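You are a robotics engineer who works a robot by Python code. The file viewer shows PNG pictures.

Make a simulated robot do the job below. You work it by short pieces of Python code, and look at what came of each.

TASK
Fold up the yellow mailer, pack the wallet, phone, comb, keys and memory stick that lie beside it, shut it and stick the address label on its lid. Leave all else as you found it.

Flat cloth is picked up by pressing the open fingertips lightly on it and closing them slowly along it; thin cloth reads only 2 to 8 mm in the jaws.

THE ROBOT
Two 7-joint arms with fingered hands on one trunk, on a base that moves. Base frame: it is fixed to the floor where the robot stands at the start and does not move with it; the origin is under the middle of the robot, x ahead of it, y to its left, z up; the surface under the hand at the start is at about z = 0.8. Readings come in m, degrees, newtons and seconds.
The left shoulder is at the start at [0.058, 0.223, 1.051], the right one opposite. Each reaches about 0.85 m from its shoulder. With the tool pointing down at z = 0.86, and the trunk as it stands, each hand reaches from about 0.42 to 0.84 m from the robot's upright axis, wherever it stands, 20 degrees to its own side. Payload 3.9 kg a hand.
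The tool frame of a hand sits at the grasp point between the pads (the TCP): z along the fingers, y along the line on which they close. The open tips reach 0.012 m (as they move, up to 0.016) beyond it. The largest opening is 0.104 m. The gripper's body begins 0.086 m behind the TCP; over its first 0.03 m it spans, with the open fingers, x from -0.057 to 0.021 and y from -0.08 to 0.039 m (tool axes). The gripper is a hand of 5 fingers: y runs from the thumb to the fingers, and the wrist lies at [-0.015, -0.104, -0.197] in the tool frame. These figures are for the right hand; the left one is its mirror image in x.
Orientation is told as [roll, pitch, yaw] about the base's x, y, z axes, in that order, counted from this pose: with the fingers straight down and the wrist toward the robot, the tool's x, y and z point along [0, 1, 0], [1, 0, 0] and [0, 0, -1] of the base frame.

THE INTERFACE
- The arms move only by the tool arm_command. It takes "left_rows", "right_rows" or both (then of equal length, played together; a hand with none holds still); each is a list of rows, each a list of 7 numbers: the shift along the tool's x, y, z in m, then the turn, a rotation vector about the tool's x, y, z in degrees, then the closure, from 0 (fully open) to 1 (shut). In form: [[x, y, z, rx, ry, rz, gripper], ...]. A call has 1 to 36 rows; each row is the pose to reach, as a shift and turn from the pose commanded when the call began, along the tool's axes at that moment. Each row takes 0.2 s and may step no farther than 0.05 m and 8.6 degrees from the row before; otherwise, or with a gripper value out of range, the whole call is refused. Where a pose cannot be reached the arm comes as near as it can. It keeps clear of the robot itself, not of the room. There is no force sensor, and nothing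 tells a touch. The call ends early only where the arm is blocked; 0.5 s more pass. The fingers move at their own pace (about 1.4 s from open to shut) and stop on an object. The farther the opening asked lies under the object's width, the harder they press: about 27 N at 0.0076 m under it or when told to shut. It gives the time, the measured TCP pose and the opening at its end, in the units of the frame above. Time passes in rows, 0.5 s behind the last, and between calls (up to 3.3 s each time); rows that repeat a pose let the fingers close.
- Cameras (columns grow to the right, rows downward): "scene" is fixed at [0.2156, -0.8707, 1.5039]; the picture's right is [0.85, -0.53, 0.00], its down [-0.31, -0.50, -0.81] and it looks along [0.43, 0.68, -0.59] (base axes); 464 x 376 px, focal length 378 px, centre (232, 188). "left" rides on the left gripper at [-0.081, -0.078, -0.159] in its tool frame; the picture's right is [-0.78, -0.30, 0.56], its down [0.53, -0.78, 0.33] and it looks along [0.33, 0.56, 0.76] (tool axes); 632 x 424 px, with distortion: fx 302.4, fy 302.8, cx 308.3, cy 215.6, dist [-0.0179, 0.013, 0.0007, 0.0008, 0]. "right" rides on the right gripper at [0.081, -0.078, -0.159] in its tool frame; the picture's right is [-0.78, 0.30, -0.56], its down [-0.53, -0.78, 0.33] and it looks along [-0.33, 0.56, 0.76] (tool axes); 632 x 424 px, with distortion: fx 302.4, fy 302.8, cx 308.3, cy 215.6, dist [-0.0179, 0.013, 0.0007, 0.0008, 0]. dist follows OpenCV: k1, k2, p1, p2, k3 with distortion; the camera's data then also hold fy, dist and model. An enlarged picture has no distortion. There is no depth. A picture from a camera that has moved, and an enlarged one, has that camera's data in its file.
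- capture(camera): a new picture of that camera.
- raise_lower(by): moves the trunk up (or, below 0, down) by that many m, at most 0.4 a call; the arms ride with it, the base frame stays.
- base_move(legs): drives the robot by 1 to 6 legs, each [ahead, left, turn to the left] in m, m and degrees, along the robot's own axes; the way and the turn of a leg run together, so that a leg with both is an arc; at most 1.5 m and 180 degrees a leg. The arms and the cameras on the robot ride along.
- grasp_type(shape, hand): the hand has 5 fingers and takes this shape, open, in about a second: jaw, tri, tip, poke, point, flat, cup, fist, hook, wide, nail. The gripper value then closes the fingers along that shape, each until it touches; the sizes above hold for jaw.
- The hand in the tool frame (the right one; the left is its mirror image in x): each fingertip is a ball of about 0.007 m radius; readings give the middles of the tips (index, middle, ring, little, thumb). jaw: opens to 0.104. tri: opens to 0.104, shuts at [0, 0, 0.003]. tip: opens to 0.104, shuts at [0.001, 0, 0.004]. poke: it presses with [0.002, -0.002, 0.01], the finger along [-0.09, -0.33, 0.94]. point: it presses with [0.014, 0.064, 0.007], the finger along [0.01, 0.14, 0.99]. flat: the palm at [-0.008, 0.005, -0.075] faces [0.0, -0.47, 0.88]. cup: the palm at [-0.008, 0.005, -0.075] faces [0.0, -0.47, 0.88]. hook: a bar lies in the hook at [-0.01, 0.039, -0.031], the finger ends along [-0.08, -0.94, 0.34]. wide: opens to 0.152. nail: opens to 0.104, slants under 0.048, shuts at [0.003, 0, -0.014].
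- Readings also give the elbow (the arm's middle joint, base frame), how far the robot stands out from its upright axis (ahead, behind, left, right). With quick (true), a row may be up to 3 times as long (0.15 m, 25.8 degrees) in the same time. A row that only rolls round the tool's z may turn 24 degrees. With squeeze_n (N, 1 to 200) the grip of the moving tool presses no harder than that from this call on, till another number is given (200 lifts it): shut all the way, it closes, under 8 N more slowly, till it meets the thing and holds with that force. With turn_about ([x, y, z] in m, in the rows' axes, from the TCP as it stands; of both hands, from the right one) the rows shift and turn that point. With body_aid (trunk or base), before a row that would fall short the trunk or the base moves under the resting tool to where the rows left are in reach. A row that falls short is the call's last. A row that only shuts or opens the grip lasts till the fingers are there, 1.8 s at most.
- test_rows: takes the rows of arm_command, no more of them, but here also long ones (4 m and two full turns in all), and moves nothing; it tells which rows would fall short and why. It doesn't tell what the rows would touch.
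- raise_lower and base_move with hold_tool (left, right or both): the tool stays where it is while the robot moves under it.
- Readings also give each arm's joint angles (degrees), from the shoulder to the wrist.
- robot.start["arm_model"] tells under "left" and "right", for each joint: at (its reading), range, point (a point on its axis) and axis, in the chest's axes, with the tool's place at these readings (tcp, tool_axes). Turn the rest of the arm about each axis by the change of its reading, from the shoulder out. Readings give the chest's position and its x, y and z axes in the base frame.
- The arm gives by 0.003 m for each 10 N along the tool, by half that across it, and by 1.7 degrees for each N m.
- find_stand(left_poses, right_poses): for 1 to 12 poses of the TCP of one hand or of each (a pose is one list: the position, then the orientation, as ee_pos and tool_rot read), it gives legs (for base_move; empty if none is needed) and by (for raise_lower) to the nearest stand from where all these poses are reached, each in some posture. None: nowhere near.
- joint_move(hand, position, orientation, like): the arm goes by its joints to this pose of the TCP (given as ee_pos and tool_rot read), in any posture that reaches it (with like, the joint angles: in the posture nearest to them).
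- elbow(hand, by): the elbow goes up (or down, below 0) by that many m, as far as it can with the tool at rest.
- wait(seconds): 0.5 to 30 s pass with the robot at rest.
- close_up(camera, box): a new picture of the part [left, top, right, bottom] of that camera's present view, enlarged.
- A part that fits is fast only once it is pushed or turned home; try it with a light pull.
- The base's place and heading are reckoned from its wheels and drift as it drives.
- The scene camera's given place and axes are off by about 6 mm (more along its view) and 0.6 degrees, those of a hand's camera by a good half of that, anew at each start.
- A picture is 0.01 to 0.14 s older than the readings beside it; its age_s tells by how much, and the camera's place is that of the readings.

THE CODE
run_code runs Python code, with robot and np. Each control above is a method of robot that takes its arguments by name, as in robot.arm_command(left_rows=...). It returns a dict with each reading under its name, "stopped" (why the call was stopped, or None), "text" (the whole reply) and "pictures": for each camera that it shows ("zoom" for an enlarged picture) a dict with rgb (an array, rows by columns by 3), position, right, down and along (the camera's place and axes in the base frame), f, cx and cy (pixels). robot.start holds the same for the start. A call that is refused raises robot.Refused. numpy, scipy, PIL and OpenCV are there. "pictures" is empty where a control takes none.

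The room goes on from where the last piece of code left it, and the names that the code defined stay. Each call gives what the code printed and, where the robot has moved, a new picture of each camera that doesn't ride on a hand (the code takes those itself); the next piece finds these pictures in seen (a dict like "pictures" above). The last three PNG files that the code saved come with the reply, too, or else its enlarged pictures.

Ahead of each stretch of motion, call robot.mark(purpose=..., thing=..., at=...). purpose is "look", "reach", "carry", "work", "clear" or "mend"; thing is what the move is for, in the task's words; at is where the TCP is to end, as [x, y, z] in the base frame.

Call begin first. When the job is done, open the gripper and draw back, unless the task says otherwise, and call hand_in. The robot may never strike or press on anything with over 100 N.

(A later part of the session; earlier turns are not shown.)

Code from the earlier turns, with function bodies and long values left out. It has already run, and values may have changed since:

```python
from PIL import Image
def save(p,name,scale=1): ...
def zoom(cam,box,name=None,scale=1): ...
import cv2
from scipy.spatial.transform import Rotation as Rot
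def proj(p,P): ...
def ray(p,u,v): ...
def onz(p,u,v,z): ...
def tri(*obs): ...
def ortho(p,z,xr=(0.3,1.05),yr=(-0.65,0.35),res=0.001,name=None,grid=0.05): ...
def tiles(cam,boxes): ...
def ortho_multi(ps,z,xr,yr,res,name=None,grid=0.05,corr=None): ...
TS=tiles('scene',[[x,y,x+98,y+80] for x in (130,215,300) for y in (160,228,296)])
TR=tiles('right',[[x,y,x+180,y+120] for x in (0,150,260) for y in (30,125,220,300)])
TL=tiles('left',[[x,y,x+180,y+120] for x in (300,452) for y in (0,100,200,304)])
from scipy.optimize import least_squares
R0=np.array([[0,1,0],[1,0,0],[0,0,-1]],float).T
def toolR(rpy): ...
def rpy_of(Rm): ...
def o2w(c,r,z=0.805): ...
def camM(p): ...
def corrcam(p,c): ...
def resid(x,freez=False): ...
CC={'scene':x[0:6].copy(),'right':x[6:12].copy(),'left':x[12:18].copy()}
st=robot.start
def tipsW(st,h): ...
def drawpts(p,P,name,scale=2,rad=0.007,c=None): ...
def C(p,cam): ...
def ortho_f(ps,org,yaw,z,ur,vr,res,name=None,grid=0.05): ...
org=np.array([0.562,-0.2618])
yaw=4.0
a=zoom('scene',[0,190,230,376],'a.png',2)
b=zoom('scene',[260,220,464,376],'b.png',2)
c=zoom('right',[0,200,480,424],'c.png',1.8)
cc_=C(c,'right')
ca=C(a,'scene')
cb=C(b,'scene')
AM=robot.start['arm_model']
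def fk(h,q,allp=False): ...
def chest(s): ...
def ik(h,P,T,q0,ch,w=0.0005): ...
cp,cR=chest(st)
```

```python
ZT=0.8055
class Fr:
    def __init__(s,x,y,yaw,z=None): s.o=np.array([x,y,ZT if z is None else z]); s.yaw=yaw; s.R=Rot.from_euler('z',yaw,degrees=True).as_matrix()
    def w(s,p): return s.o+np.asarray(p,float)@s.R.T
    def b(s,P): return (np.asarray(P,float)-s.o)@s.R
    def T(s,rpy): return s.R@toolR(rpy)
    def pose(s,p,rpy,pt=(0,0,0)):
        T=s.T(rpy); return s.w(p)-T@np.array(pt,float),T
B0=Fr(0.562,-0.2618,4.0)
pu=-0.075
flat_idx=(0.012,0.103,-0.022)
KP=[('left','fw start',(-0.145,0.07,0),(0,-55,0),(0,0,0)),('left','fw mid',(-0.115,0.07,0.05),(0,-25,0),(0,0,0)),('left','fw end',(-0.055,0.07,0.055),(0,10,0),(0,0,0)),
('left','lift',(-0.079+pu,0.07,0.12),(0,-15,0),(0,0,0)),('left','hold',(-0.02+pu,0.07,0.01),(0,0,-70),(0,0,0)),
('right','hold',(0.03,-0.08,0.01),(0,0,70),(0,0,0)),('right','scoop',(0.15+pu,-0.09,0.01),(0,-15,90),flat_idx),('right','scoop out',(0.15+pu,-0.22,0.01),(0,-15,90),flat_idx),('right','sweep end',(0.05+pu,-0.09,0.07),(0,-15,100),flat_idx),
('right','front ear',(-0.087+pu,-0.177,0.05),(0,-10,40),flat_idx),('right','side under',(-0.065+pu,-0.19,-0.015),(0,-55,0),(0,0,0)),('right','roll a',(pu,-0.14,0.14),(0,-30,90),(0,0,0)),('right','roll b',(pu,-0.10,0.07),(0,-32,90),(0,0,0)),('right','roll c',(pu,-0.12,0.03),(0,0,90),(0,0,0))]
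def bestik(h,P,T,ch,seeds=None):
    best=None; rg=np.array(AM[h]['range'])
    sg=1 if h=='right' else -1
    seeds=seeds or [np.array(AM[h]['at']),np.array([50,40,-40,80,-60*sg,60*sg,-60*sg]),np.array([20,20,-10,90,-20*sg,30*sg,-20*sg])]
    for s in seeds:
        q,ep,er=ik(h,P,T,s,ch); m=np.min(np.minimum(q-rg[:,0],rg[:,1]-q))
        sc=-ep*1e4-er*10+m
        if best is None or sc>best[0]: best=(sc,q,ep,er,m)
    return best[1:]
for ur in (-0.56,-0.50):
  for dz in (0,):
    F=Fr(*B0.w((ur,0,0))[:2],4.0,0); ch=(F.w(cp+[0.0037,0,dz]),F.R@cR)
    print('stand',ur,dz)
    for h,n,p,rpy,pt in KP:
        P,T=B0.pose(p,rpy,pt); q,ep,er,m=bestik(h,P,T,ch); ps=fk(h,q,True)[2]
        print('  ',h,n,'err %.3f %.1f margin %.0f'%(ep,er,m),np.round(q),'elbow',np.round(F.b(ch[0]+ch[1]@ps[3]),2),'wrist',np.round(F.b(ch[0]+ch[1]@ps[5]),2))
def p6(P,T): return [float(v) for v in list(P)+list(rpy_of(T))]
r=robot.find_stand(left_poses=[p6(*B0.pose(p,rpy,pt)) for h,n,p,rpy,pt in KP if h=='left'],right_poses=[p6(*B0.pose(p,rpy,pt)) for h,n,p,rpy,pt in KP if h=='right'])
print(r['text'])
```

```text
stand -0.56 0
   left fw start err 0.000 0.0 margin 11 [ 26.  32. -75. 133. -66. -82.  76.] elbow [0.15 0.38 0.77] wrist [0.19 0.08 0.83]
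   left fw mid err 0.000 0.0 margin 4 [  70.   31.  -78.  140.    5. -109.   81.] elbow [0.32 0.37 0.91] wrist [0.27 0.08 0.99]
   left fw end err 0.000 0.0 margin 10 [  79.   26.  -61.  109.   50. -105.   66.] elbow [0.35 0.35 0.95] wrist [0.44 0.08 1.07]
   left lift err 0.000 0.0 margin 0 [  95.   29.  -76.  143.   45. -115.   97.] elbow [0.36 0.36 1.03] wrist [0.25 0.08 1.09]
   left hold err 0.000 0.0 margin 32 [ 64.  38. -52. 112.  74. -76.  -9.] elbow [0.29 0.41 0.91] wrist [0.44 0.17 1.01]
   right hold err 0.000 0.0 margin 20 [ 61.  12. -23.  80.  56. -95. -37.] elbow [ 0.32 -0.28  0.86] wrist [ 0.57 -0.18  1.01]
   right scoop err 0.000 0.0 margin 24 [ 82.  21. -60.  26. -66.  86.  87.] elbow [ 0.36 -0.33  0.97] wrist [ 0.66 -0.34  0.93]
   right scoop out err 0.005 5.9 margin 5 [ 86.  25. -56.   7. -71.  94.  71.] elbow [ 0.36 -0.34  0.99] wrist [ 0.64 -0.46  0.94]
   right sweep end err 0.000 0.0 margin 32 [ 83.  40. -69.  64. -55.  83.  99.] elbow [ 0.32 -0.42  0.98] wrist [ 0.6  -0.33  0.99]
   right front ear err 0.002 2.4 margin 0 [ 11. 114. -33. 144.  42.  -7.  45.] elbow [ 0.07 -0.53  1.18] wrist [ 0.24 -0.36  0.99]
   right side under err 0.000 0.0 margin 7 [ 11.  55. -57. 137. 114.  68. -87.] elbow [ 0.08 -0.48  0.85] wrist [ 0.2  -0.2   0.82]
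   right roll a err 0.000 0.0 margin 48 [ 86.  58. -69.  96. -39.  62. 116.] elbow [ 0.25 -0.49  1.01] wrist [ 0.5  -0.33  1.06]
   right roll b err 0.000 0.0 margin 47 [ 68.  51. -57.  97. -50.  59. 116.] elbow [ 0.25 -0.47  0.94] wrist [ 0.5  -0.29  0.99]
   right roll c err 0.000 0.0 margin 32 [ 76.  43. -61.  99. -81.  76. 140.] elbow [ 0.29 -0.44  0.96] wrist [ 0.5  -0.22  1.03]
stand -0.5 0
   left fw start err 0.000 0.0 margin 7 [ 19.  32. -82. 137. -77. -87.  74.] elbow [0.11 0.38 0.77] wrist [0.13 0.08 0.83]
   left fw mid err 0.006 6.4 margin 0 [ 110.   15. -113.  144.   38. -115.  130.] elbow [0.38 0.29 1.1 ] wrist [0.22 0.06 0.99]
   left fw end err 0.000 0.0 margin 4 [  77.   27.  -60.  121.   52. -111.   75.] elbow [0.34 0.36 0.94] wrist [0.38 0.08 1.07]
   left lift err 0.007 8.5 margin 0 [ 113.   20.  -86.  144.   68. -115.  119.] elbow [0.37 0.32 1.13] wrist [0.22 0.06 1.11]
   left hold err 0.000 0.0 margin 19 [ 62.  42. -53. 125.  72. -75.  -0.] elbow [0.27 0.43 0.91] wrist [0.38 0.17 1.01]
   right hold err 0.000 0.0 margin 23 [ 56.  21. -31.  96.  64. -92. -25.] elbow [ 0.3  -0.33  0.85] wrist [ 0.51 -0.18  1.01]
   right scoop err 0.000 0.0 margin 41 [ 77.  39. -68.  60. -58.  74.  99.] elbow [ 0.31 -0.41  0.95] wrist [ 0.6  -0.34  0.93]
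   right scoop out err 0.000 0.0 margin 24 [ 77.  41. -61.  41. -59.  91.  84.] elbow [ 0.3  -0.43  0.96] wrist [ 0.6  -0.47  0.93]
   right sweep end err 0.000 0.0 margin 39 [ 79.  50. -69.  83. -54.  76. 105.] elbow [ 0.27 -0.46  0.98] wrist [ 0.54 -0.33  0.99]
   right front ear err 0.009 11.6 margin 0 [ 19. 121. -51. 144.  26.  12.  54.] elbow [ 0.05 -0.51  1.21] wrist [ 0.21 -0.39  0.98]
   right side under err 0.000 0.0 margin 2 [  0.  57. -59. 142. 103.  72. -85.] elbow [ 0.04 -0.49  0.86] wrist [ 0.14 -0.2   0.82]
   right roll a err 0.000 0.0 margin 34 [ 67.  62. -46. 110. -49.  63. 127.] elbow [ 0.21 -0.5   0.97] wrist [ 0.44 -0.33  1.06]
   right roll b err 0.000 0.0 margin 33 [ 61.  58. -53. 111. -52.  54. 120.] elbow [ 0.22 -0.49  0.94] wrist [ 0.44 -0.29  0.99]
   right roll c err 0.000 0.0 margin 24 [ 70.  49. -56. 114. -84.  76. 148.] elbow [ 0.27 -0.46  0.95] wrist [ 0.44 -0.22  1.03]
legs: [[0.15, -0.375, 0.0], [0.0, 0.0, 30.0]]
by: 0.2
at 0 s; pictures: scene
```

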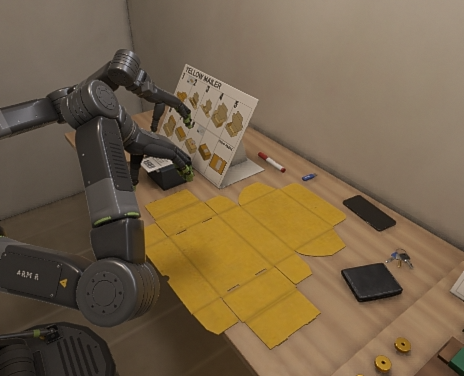

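```python
def E(yaw=0,pitch=0,side=0):
    # yaw about z, pitch about the hand's left-right axis, side = turn about the pinch line (tool y); returns matrix in box frame
    return Rot.from_euler('z',yaw,degrees=True).as_matrix()@Rot.from_euler('y',pitch,degrees=True).as_matrix()@Rot.from_euler('x',side,degrees=True).as_matrix()@R0
KP=[('left','fw start',(-0.145,0.07,0),(-25,-55,0),(0,0,0)),('left','fw mid',(-0.115,0.07,0.05),(-25,-25,0),(0,0,0)),('left','fw end',(-0.055,0.07,0.055),(-25,10,0),(0,0,0)),
('left','lift',(-0.079+pu,0.07,0.12),(-25,0,0),(0,0,0)),('left','hold',(-0.02+pu,0.07,0.01),(0,0,-70),(0,0,0)),
('right','hold',(0.03,-0.08,0.01),(0,0,70),(0,0,0)),('right','scoop',(0.15+pu,-0.09,0.01),(0,-15,90),flat_idx),('right','scoop out',(0.15+pu,-0.22,0.01),(0,-15,80),flat_idx),('right','sweep end',(0.05+pu,-0.09,0.07),(0,-15,100),flat_idx),
('right','front ear',(-0.087+pu,-0.177,0.05),(0,-10,75),flat_idx),('right','side under',(-0.065+pu,-0.19,-0.015),(0,-55,20),(0,0,0)),('right','side under flat',(-0.065+pu,-0.19,-0.015),(0,-15,45),flat_idx),('right','roll a',(pu,-0.14,0.14),(0,-30,90),(0,0,0)),('right','roll c',(pu,-0.12,0.03),(0,0,90),(0,0,0))]
for ur,dz in ((-0.56,0.08),(-0.52,0.14),(-0.49,0.2)):
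    F=Fr(*B0.w((ur,0,0))[:2],4.0,0); ch=(F.w(cp+[0.0037,0,dz]),F.R@cR)
    print('stand',ur,dz)
    for h,n,p,rpy,pt in KP:
        P,T=B0.pose(p,rpy,pt); q,ep,er,m=bestik(h,P,T,ch); ps=fk(h,q,True)[2]
        print('  ',h,n,'err %.3f %.1f margin %.0f'%(ep,er,m),np.round(q),'elbow',np.round(F.b(ch[0]+ch[1]@ps[3]),2),'wrist',np.round(F.b(ch[0]+ch[1]@ps[5]),2))
```

```text
stand -0.56 0.08
   left fw start err 0.000 0.0 margin 24 [-18.  10. -18. 120.   8.   4.   6.] elbow [-0.07  0.27  0.83] wrist [0.21 0.17 0.82]
   left fw mid err 0.000 0.0 margin 9 [  3.   9. -19. 135.   5. -60.  27.] elbow [0.04 0.27 0.81] wrist [0.28 0.17 0.97]
   left fw end err 0.000 0.0 margin 32 [ 56.  36. -50. 112.  47. -78.  68.] elbow [0.27 0.4  0.95] wrist [0.43 0.17 1.05]
   left lift err 0.000 0.0 margin 3 [ 56.  43. -51. 141.  40. -88.  84.] elbow [0.25 0.44 0.97] wrist [0.3  0.17 1.1 ]
   left hold err 0.000 0.0 margin 36 [ 57.  38. -57. 108.  69. -66. -14.] elbow [0.27 0.41 0.96] wrist [0.44 0.17 1.01]
   right hold err 0.000 0.0 margin 28 [ 53.  11. -23.  76.  53. -87. -44.] elbow [ 0.3  -0.28  0.91] wrist [ 0.57 -0.18  1.01]
   right scoop err 0.002 2.5 margin 5 [ 79.  13. -59.   7. -67.  83.  72.] elbow [ 0.37 -0.28  1.03] wrist [ 0.65 -0.33  0.93]
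   right scoop out err 0.002 2.0 margin 5 [ 78.  25. -56.   7. -66.  86.  71.] elbow [ 0.35 -0.35  1.03] wrist [ 0.61 -0.46  0.93]
   right sweep end err 0.000 0.0 margin 35 [ 75.  37. -69.  58. -57.  80.  91.] elbow [ 0.31 -0.4   1.02] wrist [ 0.6  -0.33  0.99]
   right front ear err 0.000 0.0 margin 31 [ 25.  78. -34. 113. -65.  50. 115.] elbow [ 0.1  -0.54  1.06] wrist [ 0.36 -0.41  0.99]
   right side under err 0.000 0.0 margin 25 [-21.  27.  -7. 119.   9.   8.  10.] elbow [-0.07 -0.37  0.87] wrist [ 0.22 -0.28  0.82]
   right side under flat err 0.000 0.0 margin 22 [ 18.  84. -54. 122.  52.  -5.   5.] elbow [ 0.08 -0.55  1.08] wrist [ 0.27 -0.38  0.91]
   right roll a err 0.000 0.0 margin 49 [ 65.  53. -52.  95. -51.  64. 113.] elbow [ 0.24 -0.48  1.02] wrist [ 0.5  -0.33  1.06]
   right roll c err 0.000 0.0 margin 38 [ 63.  41. -56.  97. -90.  74. 134.] elbow [ 0.28 -0.42  0.99] wrist [ 0.5  -0.22  1.03]
stand -0.52 0.14
   left fw start err 0.000 0.0 margin 34 [-22.  11. -20. 110.   8.  18.   5.] elbow [-0.09  0.28  0.91] wrist [0.17 0.17 0.82]
   left fw mid err 0.000 0.0 margin 11 [-11.   9. -18. 133.   3. -44.  23.] elbow [-0.03  0.27  0.88] wrist [0.24 0.17 0.97]
   left fw end err 0.000 0.0 margin 27 [ 45.  38. -51. 117.  39. -73.  69.] elbow [0.23 0.41 0.98] wrist [0.39 0.17 1.05]
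   left lift err 0.002 1.7 margin 0 [ 37.  42. -48. 144.  27. -85.  79.] elbow [0.19 0.43 0.97] wrist [0.27 0.17 1.1 ]
   left hold err 0.000 0.0 margin 33 [ 34.  30. -39. 111.  54. -74. -23.] elbow [0.19 0.38 0.93] wrist [0.4  0.17 1.01]
   right hold err 0.000 0.0 margin 35 [ 45.  16. -28.  82.  55. -80. -43.] elbow [ 0.26 -0.3   0.94] wrist [ 0.53 -0.18  1.01]
   right scoop err 0.000 0.0 margin 17 [ 70.  18. -58.  19. -67.  80.  73.] elbow [ 0.34 -0.31  1.04] wrist [ 0.62 -0.34  0.93]
   right scoop out err 0.000 0.0 margin 16 [ 67.  30. -54.  18. -64.  82.  70.] elbow [ 0.31 -0.37  1.05] wrist [ 0.58 -0.47  0.93]
   right sweep end err 0.000 0.0 margin 42 [ 68.  41. -71.  66. -57.  73.  88.] elbow [ 0.29 -0.42  1.06] wrist [ 0.56 -0.33  0.99]
   right front ear err 0.000 0.0 margin 30 [ 16.  80. -39. 114. -63.  39. 105.] elbow [ 0.08 -0.54  1.12] wrist [ 0.32 -0.41  0.99]
   right side under err 0.000 0.0 margin 34 [-25.  24.  -9. 110.   6.  21.   9.] elbow [-0.09 -0.36  0.93] wrist [ 0.18 -0.28  0.82]
   right side under flat err 0.000 0.0 margin 27 [ -6.  76. -38. 117.  23.  -1.  22.] elbow [ 0.05 -0.54  1.1 ] wrist [ 0.23 -0.38  0.91]
   right roll a err 0.000 0.0 margin 43 [ 54.  57. -52. 101. -51.  58. 107.] elbow [ 0.2  -0.49  1.06] wrist [ 0.46 -0.33  1.06]
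   right roll c err 0.000 0.0 margin 40 [ 48.  40. -47. 102. -99.  74. 132.] elbow [ 0.23 -0.42  0.99] wrist [ 0.46 -0.22  1.03]
stand -0.49 0.2
   left fw start err 0.000 0.0 margin 39 [-20.  16. -27.  98.  22.  32.  -6.] elbow [-0.08  0.31  0.97] wrist [0.14 0.17 0.82]
   left fw mid err 0.000 0.0 margin 18 [-19.   8. -17. 126.   4. -30.  18.] elbow [-0.08  0.26  0.96] wrist [0.21 0.17 0.97]
   left fw end err 0.000 0.0 margin 28 [ 15.  13. -21. 116.  21. -81.  38.] elbow [0.11 0.29 0.93] wrist [0.36 0.17 1.05]
   left lift err 0.000 0.0 margin 0 [ -3.  13. -22. 144.   8. -83.  38.] elbow [0.01 0.29 0.93] wrist [0.23 0.17 1.1 ]
   left hold err 0.000 0.0 margin 34 [ 26.  32. -42. 110.  50. -65. -26.] elbow [0.16 0.38 0.98] wrist [0.37 0.17 1.01]
   right hold err 0.000 0.0 margin 37 [  37.   17.  -30.   83. -127.   73.  135.] elbow [ 0.22 -0.31  0.98] wrist [ 0.5  -0.18  1.01]
   right scoop err 0.000 0.0 margin 14 [ 64.  17. -56.  16. -67.  77.  66.] elbow [ 0.33 -0.3   1.08] wrist [ 0.59 -0.34  0.93]
   right scoop out err 0.000 0.2 margin 6 [ 64.  26. -54.   8. -62.  81.  60.] elbow [ 0.31 -0.35  1.08] wrist [ 0.55 -0.47  0.93]
   right sweep end err 0.000 0.0 margin 47 [ 61.  42. -72.  66. -57.  68.  83.] elbow [ 0.27 -0.43  1.1 ] wrist [ 0.53 -0.33  0.99]
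   right front ear err 0.000 0.0 margin 34 [ 15.  78. -48. 110. -60.  32.  94.] elbow [ 0.08 -0.54  1.17] wrist [ 0.29 -0.41  0.99]
   right side under err 0.000 0.0 margin 42 [-24.  26. -15.  98.  15.  34.  -1.] elbow [-0.09 -0.36  0.99] wrist [ 0.15 -0.28  0.82]
   right side under flat err 0.000 0.0 margin 36 [-11.  68. -39. 108.  16.   4.  21.] elbow [ 0.03 -0.52  1.12] wrist [ 0.2  -0.38  0.91]
   right roll a err 0.000 0.0 margin 42 [ 46.  59. -54. 102. -51.  54.  99.] elbow [ 0.18 -0.49  1.11] wrist [ 0.43 -0.33  1.06]
   right roll c err 0.000 0.0 margin 41 [  34.   36.  -39.  102. -108.   74.  127.] elbow [ 0.19 -0.4   1.01] wrist [ 0.43 -0.22  1.03]
at 0 s; pictures: none, as the robot has not moved
```

```python
robot.mark(purpose='reach',thing='yellow mailer',at=[float(v) for v in B0.w((-0.145,0.07,0))])
r=robot.raise_lower(by=0.13); print(r['stopped'],r['chest position'],r['chest axes'])
r=robot.base_move(legs=[[0.027,-0.299,4.0]]); print(r['text']); ST=r
```

```text
None [-0.0194, -0.0007, 1.1889] [[0.9995, 0.0, -0.0316], [0.0, 1.0, 0.0011], [0.0316, -0.0011, 0.9995]]
t: 5.0
left_ee_pos: [0.6386, -0.1822, 1.1238]
left_tool_rot: [0.0, 0.1, 4.2]
left_finger_gap: 0.1037
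left_shape: jaw
left_fingertips: [[-0.0056, 0.0585, 0.003], [0.0105, 0.0591, 0.0036], [0.0272, 0.0601, -0.0009], [0.0428, 0.0572, -0.0189], [0.0, -0.0596, 0.0017]]
left_joint angles: [79.5, 10.5, -41.7, 77.6, 33.5, -103.0, 38.1]
left_elbow: [0.3525, -0.0103, 1.1349]
right_ee_pos: [0.4944, -0.5039, 1.1804]
right_tool_rot: [0.0, -0.1, 4.1]
right_finger_gap: 0.1034
right_shape: jaw
right_fingertips: [[0.0057, 0.0582, 0.0034], [-0.0113, 0.0595, 0.0036], [-0.0286, 0.0588, -0.0003], [-0.0428, 0.0569, -0.0194], [-0.0002, -0.0589, 0.0026]]
right_joint angles: [92.7, 51.9, -52.0, 115.5, -106.4, 106.0, -126.0]
right_elbow: [0.3046, -0.7579, 1.2023]
trunk travel left (down, up): [-0.303, 0.088]
robot x, y, heading: [0.036, -0.3053, 4.5]
stands out: [0.684, 0.365, 0.345, 0.55]
chest position: [0.0184, -0.3062, 1.1891]
chest axes: [[0.9969, 0.0726, -0.0313], [-0.0726, 0.9974, 0.0011], [0.0313, 0.0012, 0.9995]]
at 5 s; pictures: scene
```

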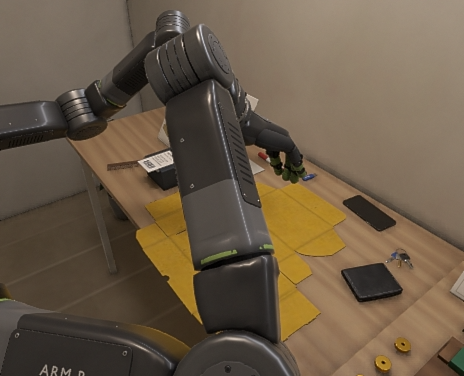

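```python
def cap(cam):
    return C(robot.capture(camera=cam)['pictures'][cam],cam)
def zc(cam,box): return C(zoom(cam,[int(v) for v in box]),cam)
pl=cap('left'); pr=cap('right')
ortho_f([pl],B0.o,B0.yaw,ZT,(-0.2,0.5),(-0.45,0.45),0.0008,'a.png');ortho_f([pr],B0.o,B0.yaw,ZT,(-0.2,0.5),(-0.45,0.45),0.0008,'b.png');
z=zoom('scene',[90,130,200,210],'c.png',2)
```

```text
at 5 s; pictures: a.png, b.png, c.png
```

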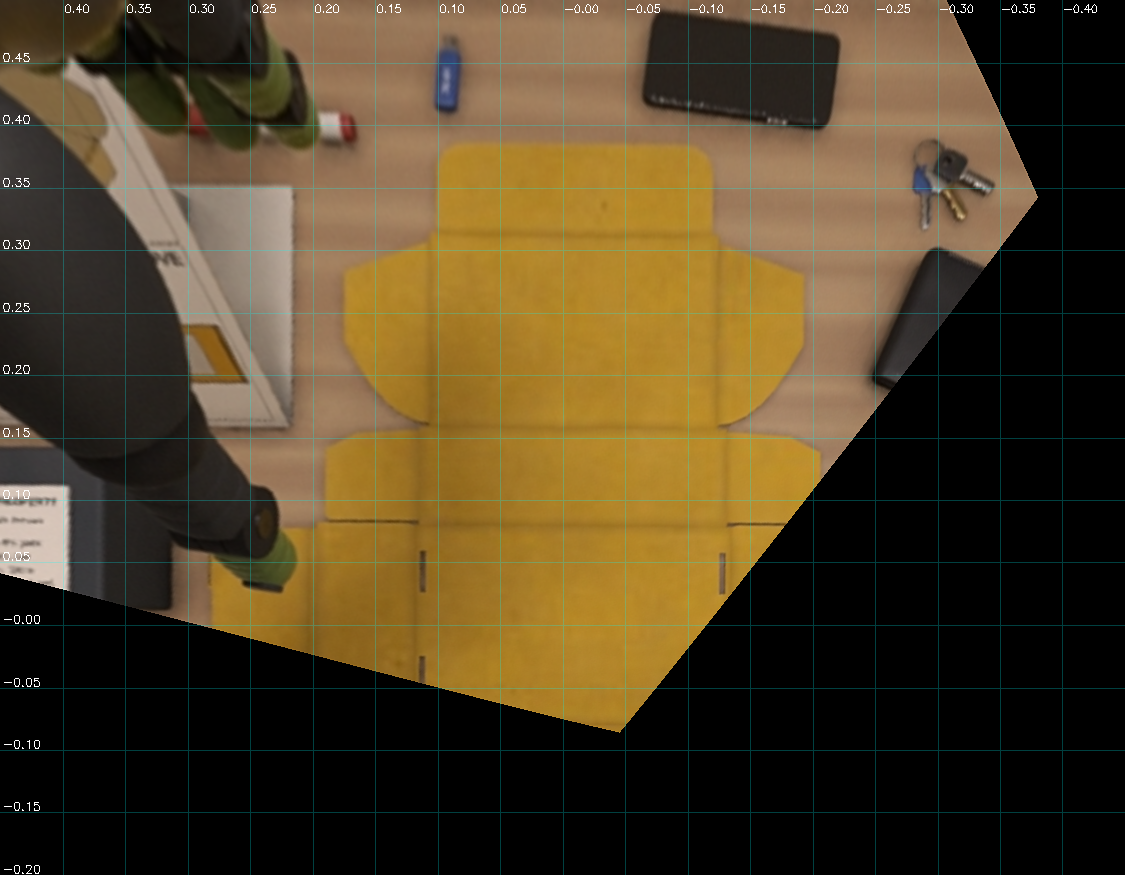

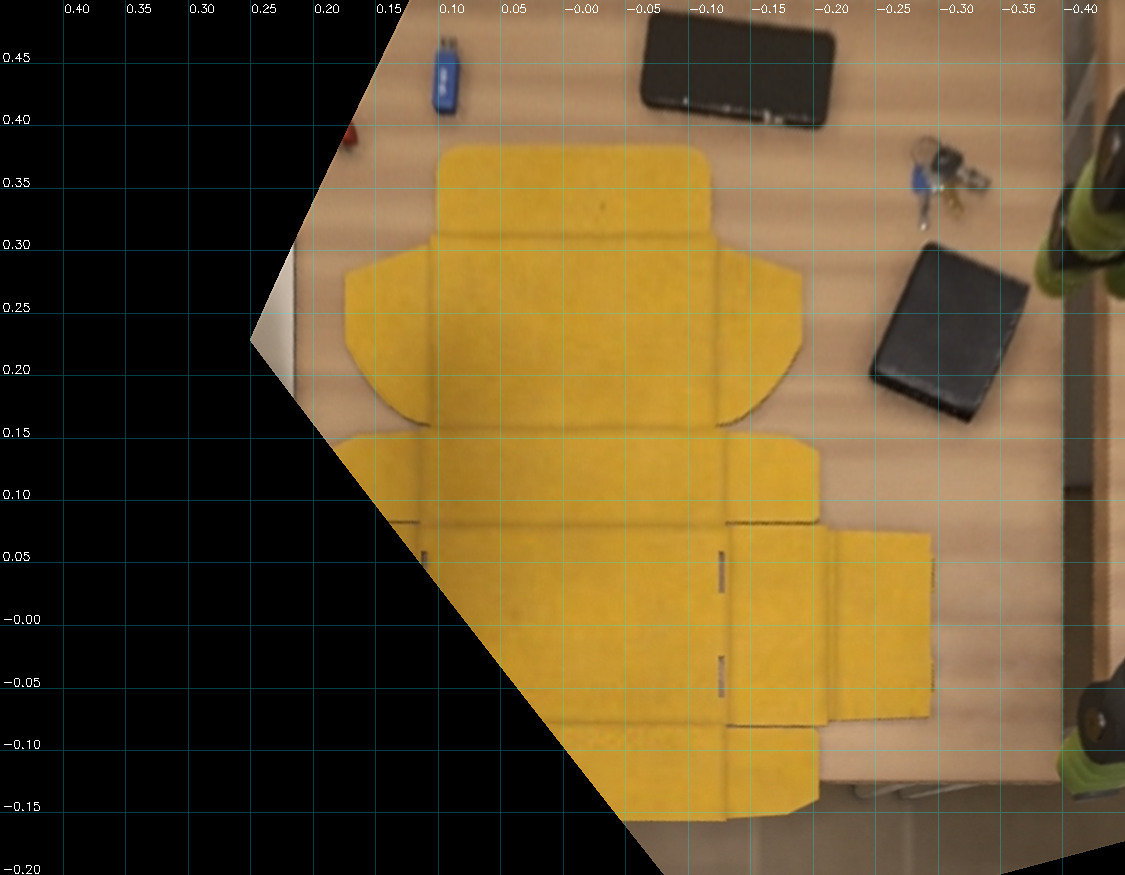

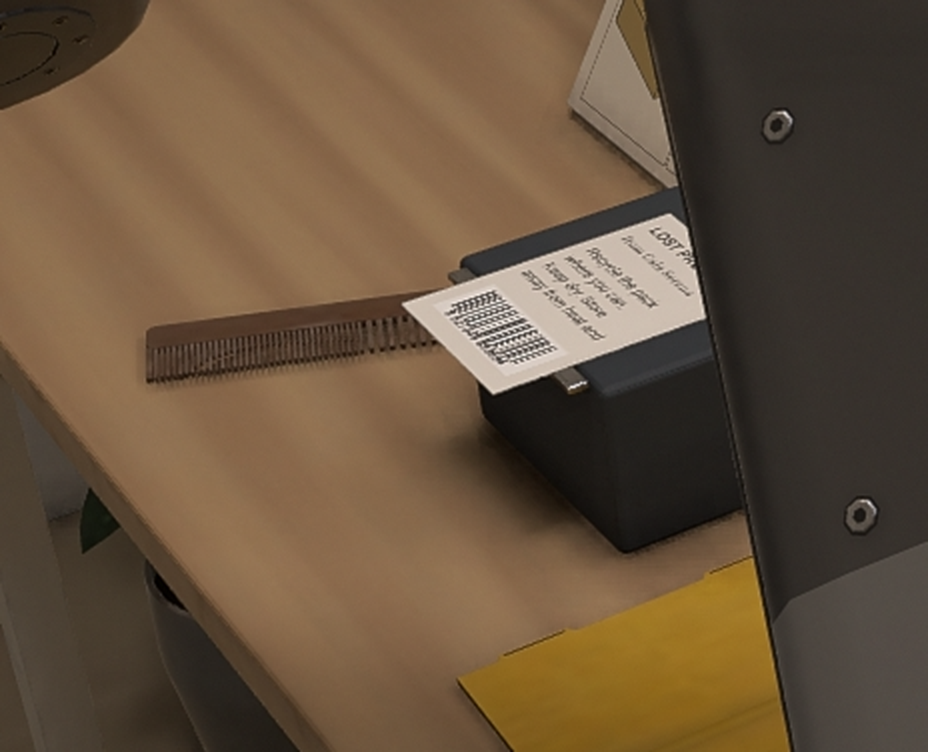

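```python
H=0.078; DU=0.0787; WV=0.125
def mir(P): return [(u,-v) for u,v in P]
PAN={}
def addp(n,par,poly,hp,ax,free): PAN[n]=dict(par=par,poly=np.array([(u,v,0) for u,v in poly],float),hp=np.array(list(hp)+[-0.0008]),ax=np.array(ax,float),free=free)
addp('base',None,[(-DU,-WV),(DU,-WV),(DU,WV),(-DU,WV)],(0,0),(0,0,1),[])
addp('F','base',[(-DU,-0.1225),(-DU,0.1225),(-0.1565,0.1225),(-0.1565,0.0105),(-0.146,0.0),(-0.1565,-0.0105),(-0.1565,-0.1225)],(-DU,0),(0,1,0),[2,5])
addp('B','base',[(DU,-0.1225),(0.1565,-0.1225),(0.1565,0.1225),(DU,0.1225)],(DU,0),(0,-1,0),[])
addp('Lid','B',[(0.1565,-0.1145),(0.3095,-0.1145),(0.3095,0.1145),(0.1565,0.1145)],(0.1565,0),(0,-1,0),[])
addp('T','Lid',[(0.3095,-0.1095),(0.362,-0.1095),(0.376,-0.1035),(0.382,-0.09),(0.382,0.09),(0.376,0.1035),(0.362,0.1095),(0.3095,0.1095)],(0.3095,0),(0,-1,0),[0,3,6])
ear=[(0.082,0.1225),(0.082,0.193),(0.086,0.197),(0.1385,0.197),(0.1505,0.173),(0.1545,0.1225)]
for s,sg in (('L',1),('R',-1)):
    m=(lambda P:P) if sg==1 else mir
    addp('B'+s,'B',m(ear),(0,sg*0.1225),(sg,0,0),[0,2,3,4])
    addp('F'+s,'F',m([(-u,v) for u,v in ear]),(0,sg*0.1225),(sg,0,0),[0,2,3,4])
    addp('S'+s,'base',m([(-0.08,WV),(-0.08,0.2035),(0.08,0.2035),(0.08,WV)]),(0,sg*WV),(sg,0,0),[0,2])
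    addp('M'+s,'S'+s,m([(-0.076,0.2035),(-0.076,0.2097),(0.076,0.2097),(0.076,0.2035)]),(0,sg*0.2035),(sg,0,0),[])
    addp('I'+s,'M'+s,m([(-0.076,0.2097),(-0.073,0.286),(-0.025,0.286),(0.025,0.286),(0.073,0.286),(0.076,0.2097)]),(0,sg*0.2097),(sg,0,0),[0,2,4])
    addp('D'+s,'Lid',m([(0.159,0.1145),(0.163,0.131),(0.174,0.148),(0.194,0.166),(0.2235,0.183),(0.279,0.183),(0.303,0.1145)]),(0,sg*0.1145),(sg,0,0),[1,2,3,4,5])
SLOTS=[np.array([(a*0.0255,b*0.117,0),(a*0.058,b*0.117,0),(a*0.058,b*0.1215,0),(a*0.0255,b*0.1215,0)]) for a in(1,-1) for b in (1,-1)]
def tfs(A):
    out={'base':(np.eye(3),np.zeros(3))}
    def get(n):
        if n in out: return out[n]
        p=PAN[n]; Rp,tp=get(p['par']); Ri=Rot.from_rotvec(p['ax']*np.radians(A.get(n,0))).as_matrix()
        out[n]=(Rp@Ri,tp+Rp@(p['hp']-Ri@p['hp'])); return out[n]
    for n in PAN: get(n)
    return out
def baseRT(A):
    Rb=Rot.from_euler('ZYX',[A['yaw'],A.get('pitch',0),A.get('roll',0)],degrees=True).as_matrix(); return Rb,np.array([A['x'],A['y'],A['z']])
def polys(A):
    Rb,tb=baseRT(A); t=tfs(A)
    d={n:(PAN[n]['poly']@t[n][0].T+t[n][1])@Rb.T+tb for n in PAN}
    for i,s in enumerate(SLOTS): d['slot%d'%i]=s@Rb.T+tb
    return d
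def panelpt(A,n,u,v,w=0):
    Rb,tb=baseRT(A); Rp,tp=tfs(A)[n]; return Rb@(Rp@np.array([u,v,w])+tp)+tb
def overlay(p,A,name=None,scale=1.6,extra=None):
    im=cv2.resize(p['rgb'],None,fx=scale,fy=scale,interpolation=cv2.INTER_CUBIC); ov=im.copy()
    for n,P in polys(A).items():
        for i in range(len(P)):
            seg=np.linspace(P[i],P[(i+1)%len(P)],8); uv=(proj(p,seg)+0.5)*scale-0.5
            if np.abs(uv).max()<5000: cv2.polylines(ov,[np.round(uv*16).astype(np.int32)],False,(0,255,255),1,cv2.LINE_AA,4)
    if extra is not None:
        for X in extra:
            uv=(proj(p,X)+0.5)*scale-0.5; d=(np.array(X)-p['position'])@p['along']
            if d>0 and np.abs(uv).max()<5000: cv2.circle(ov,tuple(int(round(v)) for v in uv),max(2,int(round(0.007*p['f']/d*scale))),(255,0,255),1)
    im=cv2.addWeighted(im,0.4,ov,0.6,0)
    if name: Image.fromarray(im).save(name)
    return im
def yellow(p):
    if '_y' not in p:
        f=p['rgb'].astype(np.float32)+1; sat=(f[...,0]-f[...,2])/f[...,0]; gr=f[...,1]/f[...,0]
        y=np.clip((sat-0.5)/0.2,0,1)*np.clip((f[...,0]-45)/40,0,1)*np.clip((0.95-gr)/0.08,0,1)
        p['_y']=y
    return p['_y']
from scipy.ndimage import map_coordinates
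def samples(A,only=None,step=0.008):
    out=[]
    for n,p in PAN.items():
        if only and n not in only: continue
        P=p['poly']; c=P.mean(0)
        for i in p['free']:
            a,b=P[i],P[(i+1)%len(P)]; k=max(1,int(np.linalg.norm(b-a)/step)); t=(b-a)/np.linalg.norm(b-a); nn=np.array([-t[1],t[0],0]); nn*=np.sign(nn@(a-c))
            for s in (np.arange(k)+0.5)/k: out.append((n,a+s*(b-a),t,nn))
    if not only or 'base' in only:
      for P in SLOTS:
        c=P.mean(0)
        for i in range(4):
            a,b=P[i],P[(i+1)%4]; k=max(1,int(np.linalg.norm(b-a)/step)); t=(b-a)/np.linalg.norm(b-a); nn=np.array([-t[1],t[0],0]); nn*=-np.sign(nn@(a-c))
            for s in (np.arange(k)+0.5)/k: out.append(('base',a+s*(b-a),t,nn))
    return out
def worldS(A,S_,which=1):
    Rb,tb=baseRT(A); t=tfs(A); names=np.array([s[0] for s in S_]); X=np.array([s[which] for s in S_]); out=np.zeros_like(X)
    for n in set(names):
        m=names==n; out[m]=(X[m]@t[n][0].T+(t[n][1] if which==1 else 0))@Rb.T+(tb if which==1 else 0)
    return out
def matches(p,A,S_,rng):
    X=worldS(A,S_); Tn=worldS(A,S_,2); Nn=worldS(A,S_,3)
    uv=proj(p,X); tt=proj(p,X+1e-3*Tn)-uv; no=proj(p,X+1e-3*Nn)-uv
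    tt/=np.linalg.norm(tt,axis=1)[:,None]+1e-9; n=np.stack([-tt[:,1],tt[:,0]],1); n*=np.sign((n*no).sum(1))[:,None]
    depth=(X-p['position'])@p['along']; ppm=p['f']/np.maximum(depth,0.02); Y=yellow(p); h,w=Y.shape; out=[]
    for i in range(len(X)):
        k=max(3,rng*ppm[i])
        if depth[i]<0.03 or not(k<uv[i,0]<w-k and k<uv[i,1]<h-k): continue
        s=np.arange(-k,k,0.5); q=uv[i]+s[:,None]*n[i]; y=map_coordinates(Y,[q[:,1],q[:,0]],order=1)
        cr=np.where((y[:-1]>=0.5)&(y[1:]<0.5))[0]
        if not len(cr): continue
        j=cr[np.argmin(np.abs(s[cr]))]; sj=s[j]+0.5*(y[j]-0.5)/(y[j]-y[j+1])
        out.append((i,uv[i]+sj*n[i],n[i],ppm[i]))
    return out
def fit(ps,A,free,only=None,rngs=(0.012,0.005,0.002),verbose=True):
    A=dict(A); S_=samples(A,only); sc=np.array([0.001 if f in 'xyz' else 0.5 for f in free])
    for rng in rngs:
        M=[matches(p,A,S_,rng) for p in ps]; M=[(p,[np.array([m[k] for m in mm]) for k in range(4)]) for p,mm in zip(ps,M) if mm]
        x0=np.array([A.get(f,0) for f in free],float)
        def f(x):
            A2=dict(A,**dict(zip(free,x0+x*sc))); X=worldS(A2,S_)
            return np.r_[np.concatenate([((proj(p,X[m[0]])-m[1])*m[2]).sum(1)/m[3]*1000 for p,m in M]),x*0.01]
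        s=least_squares(f,np.zeros(len(free)),loss='cauchy',f_scale=rng*200); A.update(zip(free,x0+s.x*sc))
    r=f(s.x)[:-len(free)] if False else s.fun[:-len(free)]
    if verbose: print({k:round(float(A[k]),4) for k in free},'n',len(r),'med mm %.2f'%np.median(np.abs(r)))
    return A
TL2=[zc('left',[x,y,x+210,y+140]) for x in (240,420) for y in (20,150,284)]
TR2=[zc('right',[x,y,x+210,y+140]) for x in (0,180) for y in (60,170,284)]
A0=dict(x=0.562,y=-0.2618,yaw=4.0,z=ZT)
for nm,T_ in (('R0',[C(p,'right') for p in TR]),('L0',[C(p,'left') for p in TL]),('S0',[C(p,'scene') for p in TS])):
    print(nm); fit(T_,A0,['x','y','yaw','z'])
A1=dict(x=0.564,y=-0.269,yaw=4.0,z=ZT)
for nm,T_ in (('L',TL2),('R',TR2),('LR',TL2+TR2)):
    print(nm); A=fit(T_,A1,['x','y','yaw','z']); fit(T_,A1,['x','y','yaw'])
overlay(pl,A,'a.png'); overlay(pr,A,'b.png');
```

```text
R0
{'x': 0.5616, 'y': -0.2614, 'yaw': 4.0859, 'z': 0.8062} n 423 med mm 0.20
L0
{'x': 0.562, 'y': -0.2614, 'yaw': 4.087, 'z': 0.8064} n 113 med mm 0.16
S0
{'x': 0.5618, 'y': -0.2619, 'yaw': 4.0752, 'z': 0.806} n 410 med mm 0.21
L
{'x': 0.5628, 'y': -0.269, 'yaw': 3.615, 'z': 0.8078} n 185 med mm 0.28
{'x': 0.5637, 'y': -0.2689, 'yaw': 3.569} n 184 med mm 0.67
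R
{'x': 0.5625, 'y': -0.2702, 'yaw': 3.7871, 'z': 0.8073} n 244 med mm 0.26
{'x': 0.563, 'y': -0.2701, 'yaw': 3.7602} n 244 med mm 0.35
LR
{'x': 0.5627, 'y': -0.2695, 'yaw': 3.6726, 'z': 0.8078} n 427 med mm 0.33
{'x': 0.5632, 'y': -0.2698, 'yaw': 3.6859} n 417 med mm 0.56
at 5 s; pictures: a.png, b.png
```

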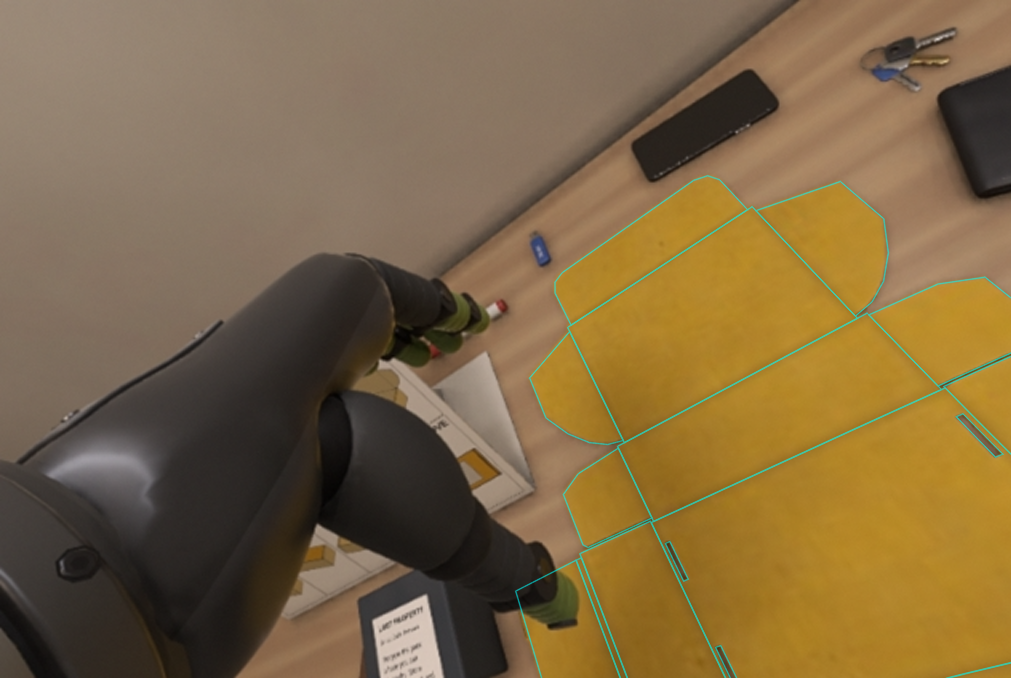

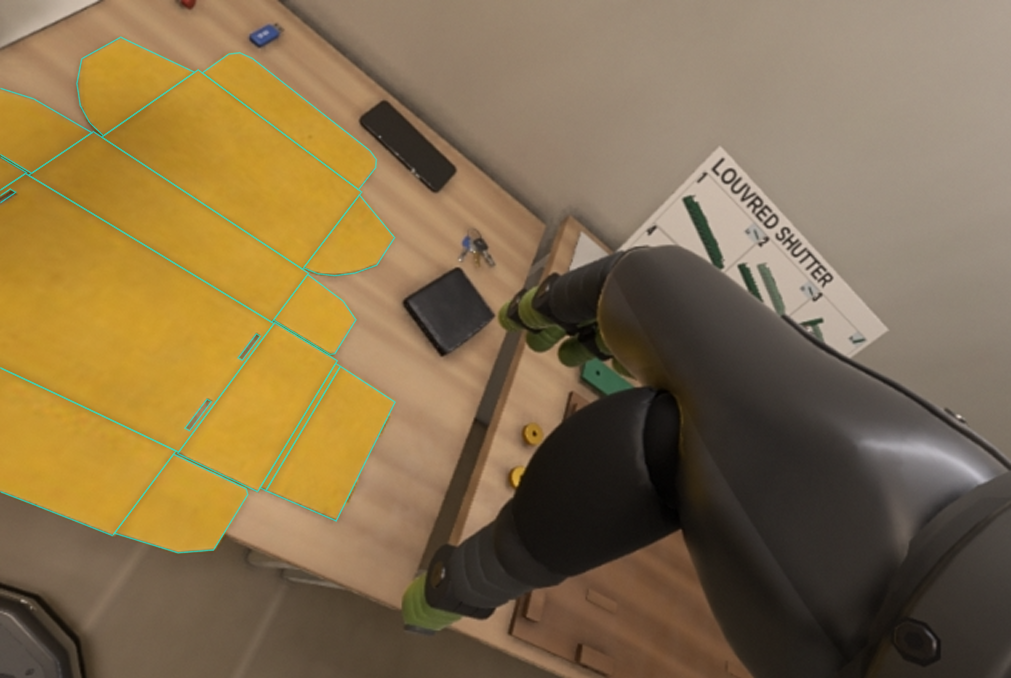

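```python
A=dict(x=0.5627,y=-0.2695,yaw=3.7,z=0.806)
B=Fr(A['x'],A['y'],A['yaw'],A['z'])
# scene camera in the present odometry frame
def setdrift(old,new):
    global DR,Dt
    DR=Rot.from_euler('z',new[2]-old[2],degrees=True).as_matrix(); Dt=np.array([new[0],new[1],0])-DR@np.array([old[0],old[1],0])
setdrift((0.5618,-0.2617,4.08),(0.5627,-0.2695,3.7))
def C(p,cam):
    q=corrcam(p,CC[cam]); q.pop('_y',None)
    if cam=='scene':
        q['position']=DR@q['position']+Dt
        for k in('right','down','along'): q[k]=DR@q[k]
    return q
from scipy.interpolate import PchipInterpolator
from scipy.spatial.transform import Slerp
def meas(h,s=None):
    s=s or ST; return np.array(s[h+'_ee_pos']),toolR(s[h+'_tool_rot'])
CMD={}
def sync(h,g=None):
    P,T=meas(h); CMD[h]=(P,T,CMD[h][2] if g is None else g)
def ang(T1,T2): return np.degrees(Rot.from_matrix(T1.T@T2).magnitude())
def path(h,wps,v=0.04,w=7.5,n=None,start=None,lin=False):
    # wps: (P,T,g[,v]) ; returns sampled poses, start excluded
    W=[start or CMD[h]]+list(wps); s=[0]
    for a,b in zip(W[:-1],W[1:]):
        vv=b[3] if len(b)>3 else v
        s.append(s[-1]+max(np.linalg.norm(b[0]-a[0])/vv,ang(a[1],b[1])/w,abs(b[2]-a[2])/0.16,1e-3))
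    s=np.array(s); PP=np.array([x[0] for x in W]); sl=Slerp(s,Rot.from_matrix([x[1] for x in W]))
    fp=(lambda t:np.array([np.interp(t,s,PP[:,i]) for i in range(3)]).T) if lin or len(W)<3 else PchipInterpolator(s,PP)
    k=n or int(np.ceil(s[-1]-1e-6))
    while True:
        t=np.minimum(np.arange(1,k+1)/k*s[-1],s[-1]); X=fp(t); TT=sl(t).as_matrix(); G=np.interp(t,s,[x[2] for x in W])
        if np.linalg.norm(np.diff(np.r_[PP[:1],X],axis=0),axis=1).max()<0.0485: break
        k+=1
    return [(X[i],TT[i],float(G[i])) for i in range(k)]
def rows(h,ps,c=None):
    P0,T0,_=c or CMD[h]
    return [[float(x) for x in list(T0.T@(P-P0))+list(np.degrees(Rot.from_matrix(T0.T@T).as_rotvec()))+[min(1,max(0,g))]] for P,T,g in [p[:3] for p in ps]]
def report(r=None,hs=('left','right')):
    r=r or ST
    for h in hs:
        P,T=meas(h,r); print(h,'box',B.b(P),'rpy',np.round(rpy_of(B.R.T@T),1),'err mm',np.round((P-CMD[h][0])@B.R*1000,1),'deg %.1f'%ang(T,CMD[h][1]),'gap',r[h+'_finger_gap'],'q',np.round(r[h+'_joint angles']))
def play(left=None,right=None,**kw):
    global ST
    d={h:list(p) for h,p in (('left',left),('right',right)) if p}; n=max(len(p) for p in d.values())
    for h in d: d[h]+= [d[h][-1]]*(n-len(d[h]))
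    for i in range(0,n,36):
        r=robot.arm_command(**{h+'_rows':rows(h,p[i:i+36]) for h,p in d.items()},**kw); ST=r
        for h,p in d.items(): CMD[h]=p[i:i+36][-1][:3]
        if r['stopped']:
            print('STOPPED',r['stopped']); print(r['text']); break
    extra=[l for l in r['text'].split('\n') if not any(l.startswith(k) for k in('t:','left_','right_','trunk travel','robot x','stands out','chest ','at '))]
    if extra and not r['stopped']: print(extra)
    print('t',r['t']); report(r); return r
def test(left=None,right=None):
    d={h:list(p) for h,p in (('left',left),('right',right)) if p}; n=max(len(p) for p in d.values())
    for h in d: d[h]+= [d[h][-1]]*(n-len(d[h]))
    idx=np.arange(n) if n<=36 else np.round(np.linspace(0,n-1,36)).astype(int)
    r=robot.test_rows(**{h+'_rows':rows(h,[p[i] for i in idx]) for h,p in d.items()}); print(n,'rows:',r['text'])
def tips(h,s=None): return tipsW(s or ST,h)
sync('left',0); sync('right',0)
r=robot.grasp_type(shape='flat',hand='right'); ST=r
print(r['right_fingertips'],r['right_finger_gap']); report()
pr=cap('right'); overlay(pr,A,'a.png',extra=tips('right'))
z=zc('scene',[200,70,340,200]); overlay(z,A,'b.png',2,extra=np.r_[tips('right'),tips('left')]);
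```

```text
[[0.0111, 0.0948, -0.0228], [-0.0101, 0.1013, -0.0139], [-0.0316, 0.0937, -0.02], [-0.0536, 0.0739, -0.0336], [0.0494, 0.0527, -0.0452]] 0.0962
left box [0.0813 0.0821 0.3176] rpy [0.  0.1 0.5] err mm [-0.1 -0.1 -0.2] deg 0.0 gap 0.1037 q [  80.   10.  -42.   78.   34. -103.   38.]
right box [-0.0832 -0.2294  0.3744] rpy [0.1 0.1 0.5] err mm [0.1 0.1 0. ] deg 0.2 gap 0.0962 q [  93.   52.  -52.  116. -106.  106. -126.]
at 6 s; pictures: scene, a.png, b.png
```

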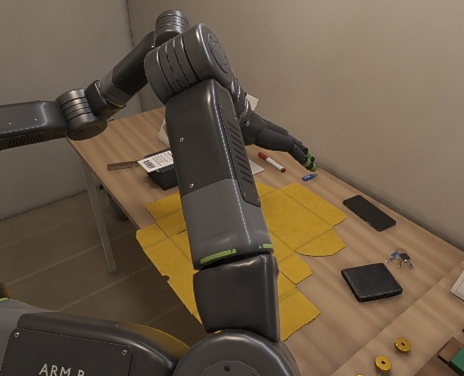

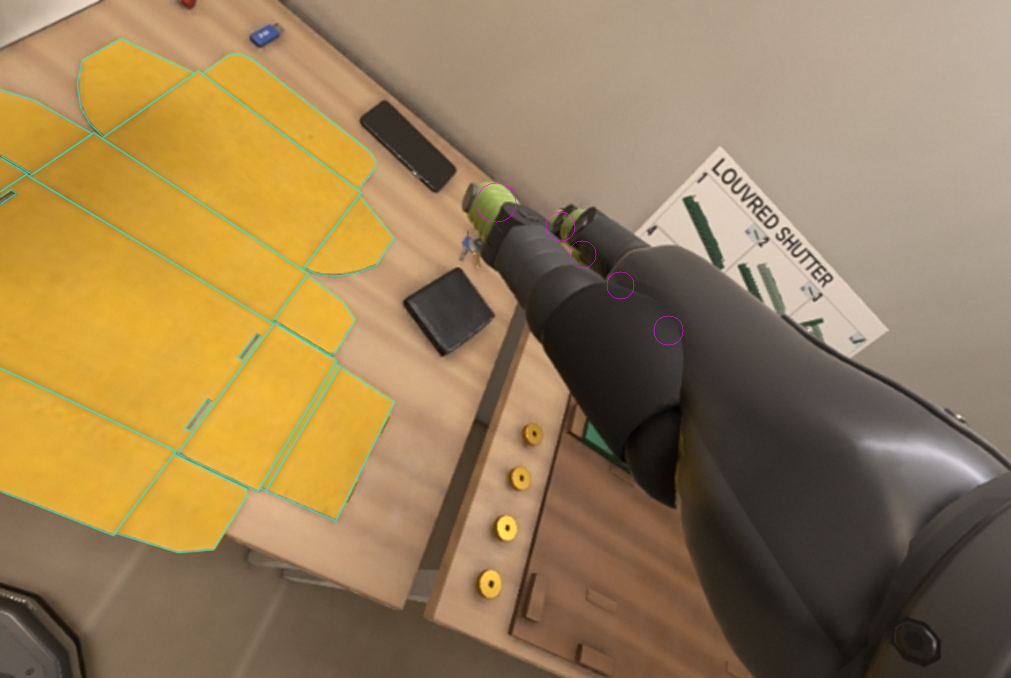

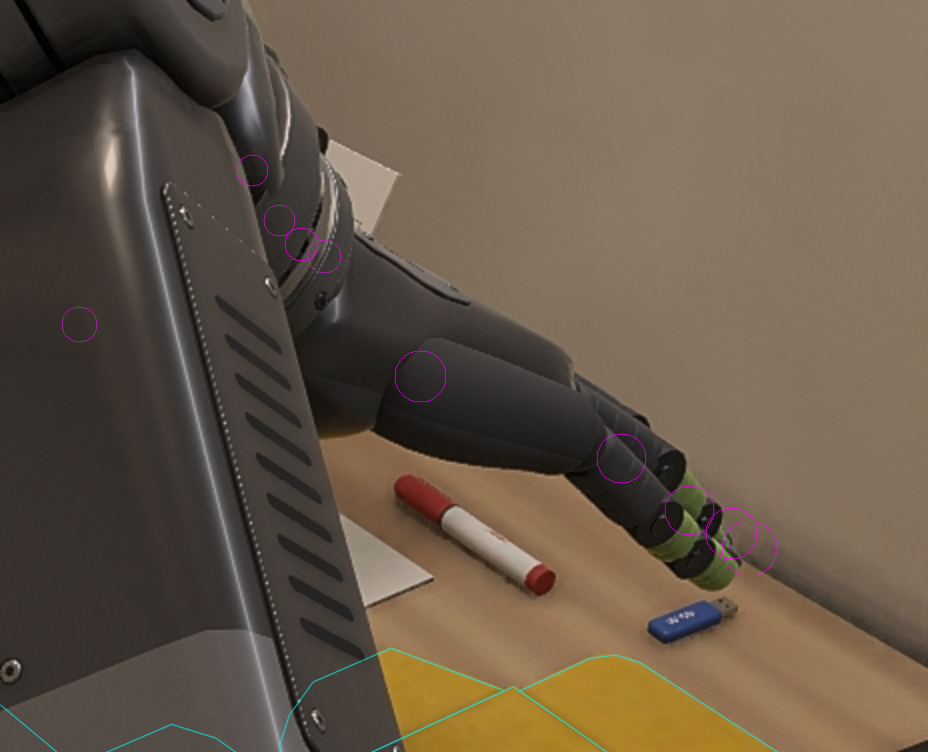

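```python
def jawtips(h,g):
    o=np.array([[0.006,0.059,0.003],[-0.011,0.059,0.004],[-0.028,0.06,0],[-0.043,0.057,-0.019],[0,-0.06,0.002]]); s=np.array([[0.006,0.007,0.004],[-0.011,0.007,0.004],[-0.027,0.008,0],[-0.042,0.01,-0.012],[0,-0.008,0.003]])
    t=o+(s-o)*g
    if h=='left': t[:,0]*=-1
    return t
FLAT=np.array([[0.0111,0.0948,-0.0228],[-0.0101,0.1013,-0.0139],[-0.0316,0.0937,-0.02],[-0.0536,0.0739,-0.0336],[0.0494,0.0527,-0.0452]])
def wp(p,rpy,g,pt=(0,0,0),F=None,v=None):
    P,T=(F or B).pose(p,rpy,pt); return (P,T,g)+((v,) if v else ())
gF=0.66; thL=jawtips('left',gF)[4]
def fw(th,r=0.064,off=0.0095,v=0.06,g=gF):
    t=np.radians(th); p=(-DU-r*np.cos(t)-off*np.sin(t),v,-0.001+r*np.sin(t)-off*np.cos(t))
    return wp(p,(-15,-55+max(th,0)*65/115,0),g,jawtips('left',g)[4])
Lp=path('left',[wp((-0.12,0.07,0.16),(-10,-25,0),0.4),wp((-0.185,0.06,0.04),(-15,-50,0),gF,thL),wp((-0.185,0.06,-0.021),(-15,-55,0),gF,thL,v=0.025)],v=0.035)
Rp=path('right',[wp((0.02,-0.09,0.13),(0,-5,80),0,FLAT[1]),wp((0.03,-0.04,0.025),(0,-5,95),0,FLAT[1])],v=0.035)
test(Lp,Rp)
Lp2=path('left',[wp((-0.143,0.06,-0.021),(-15,-55,0),gF,thL)]+[fw(t) for t in range(0,116,23)],v=0.02,start=Lp[-1])
test(Lp+Lp2)
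```

```text
15 rows: right hand would fall short: row 7, 8, 9, 10, 11, 12, 13, 14, 15 (row 7: joint 7 at its end (1 is at the shoulder); short by 0.026 m and 9.0 degrees; another posture of the arm reaches the last pose; with body_aid the robot looks for a place from which the rows are in reach)
left fingertips at the last pose, as now bent (base frame): [[0.42, -0.224, 0.854], [0.424, -0.207, 0.852], [0.424, -0.19, 0.852], [0.409, -0.171, 0.858], [0.353, -0.222, 0.758]]
right fingertips at the last pose, as now bent (base frame): [[0.575, -0.316, 0.841], [0.594, -0.306, 0.834], [0.617, -0.31, 0.838], [0.642, -0.328, 0.849], [0.544, -0.366, 0.859]]
26 rows: every row is in reach
left fingertips at the last pose, as now bent (base frame): [[0.58, -0.213, 0.854], [0.579, -0.197, 0.849], [0.579, -0.18, 0.848], [0.577, -0.16, 0.863], [0.464, -0.215, 0.874]]
at 6 s; pictures: scene
```

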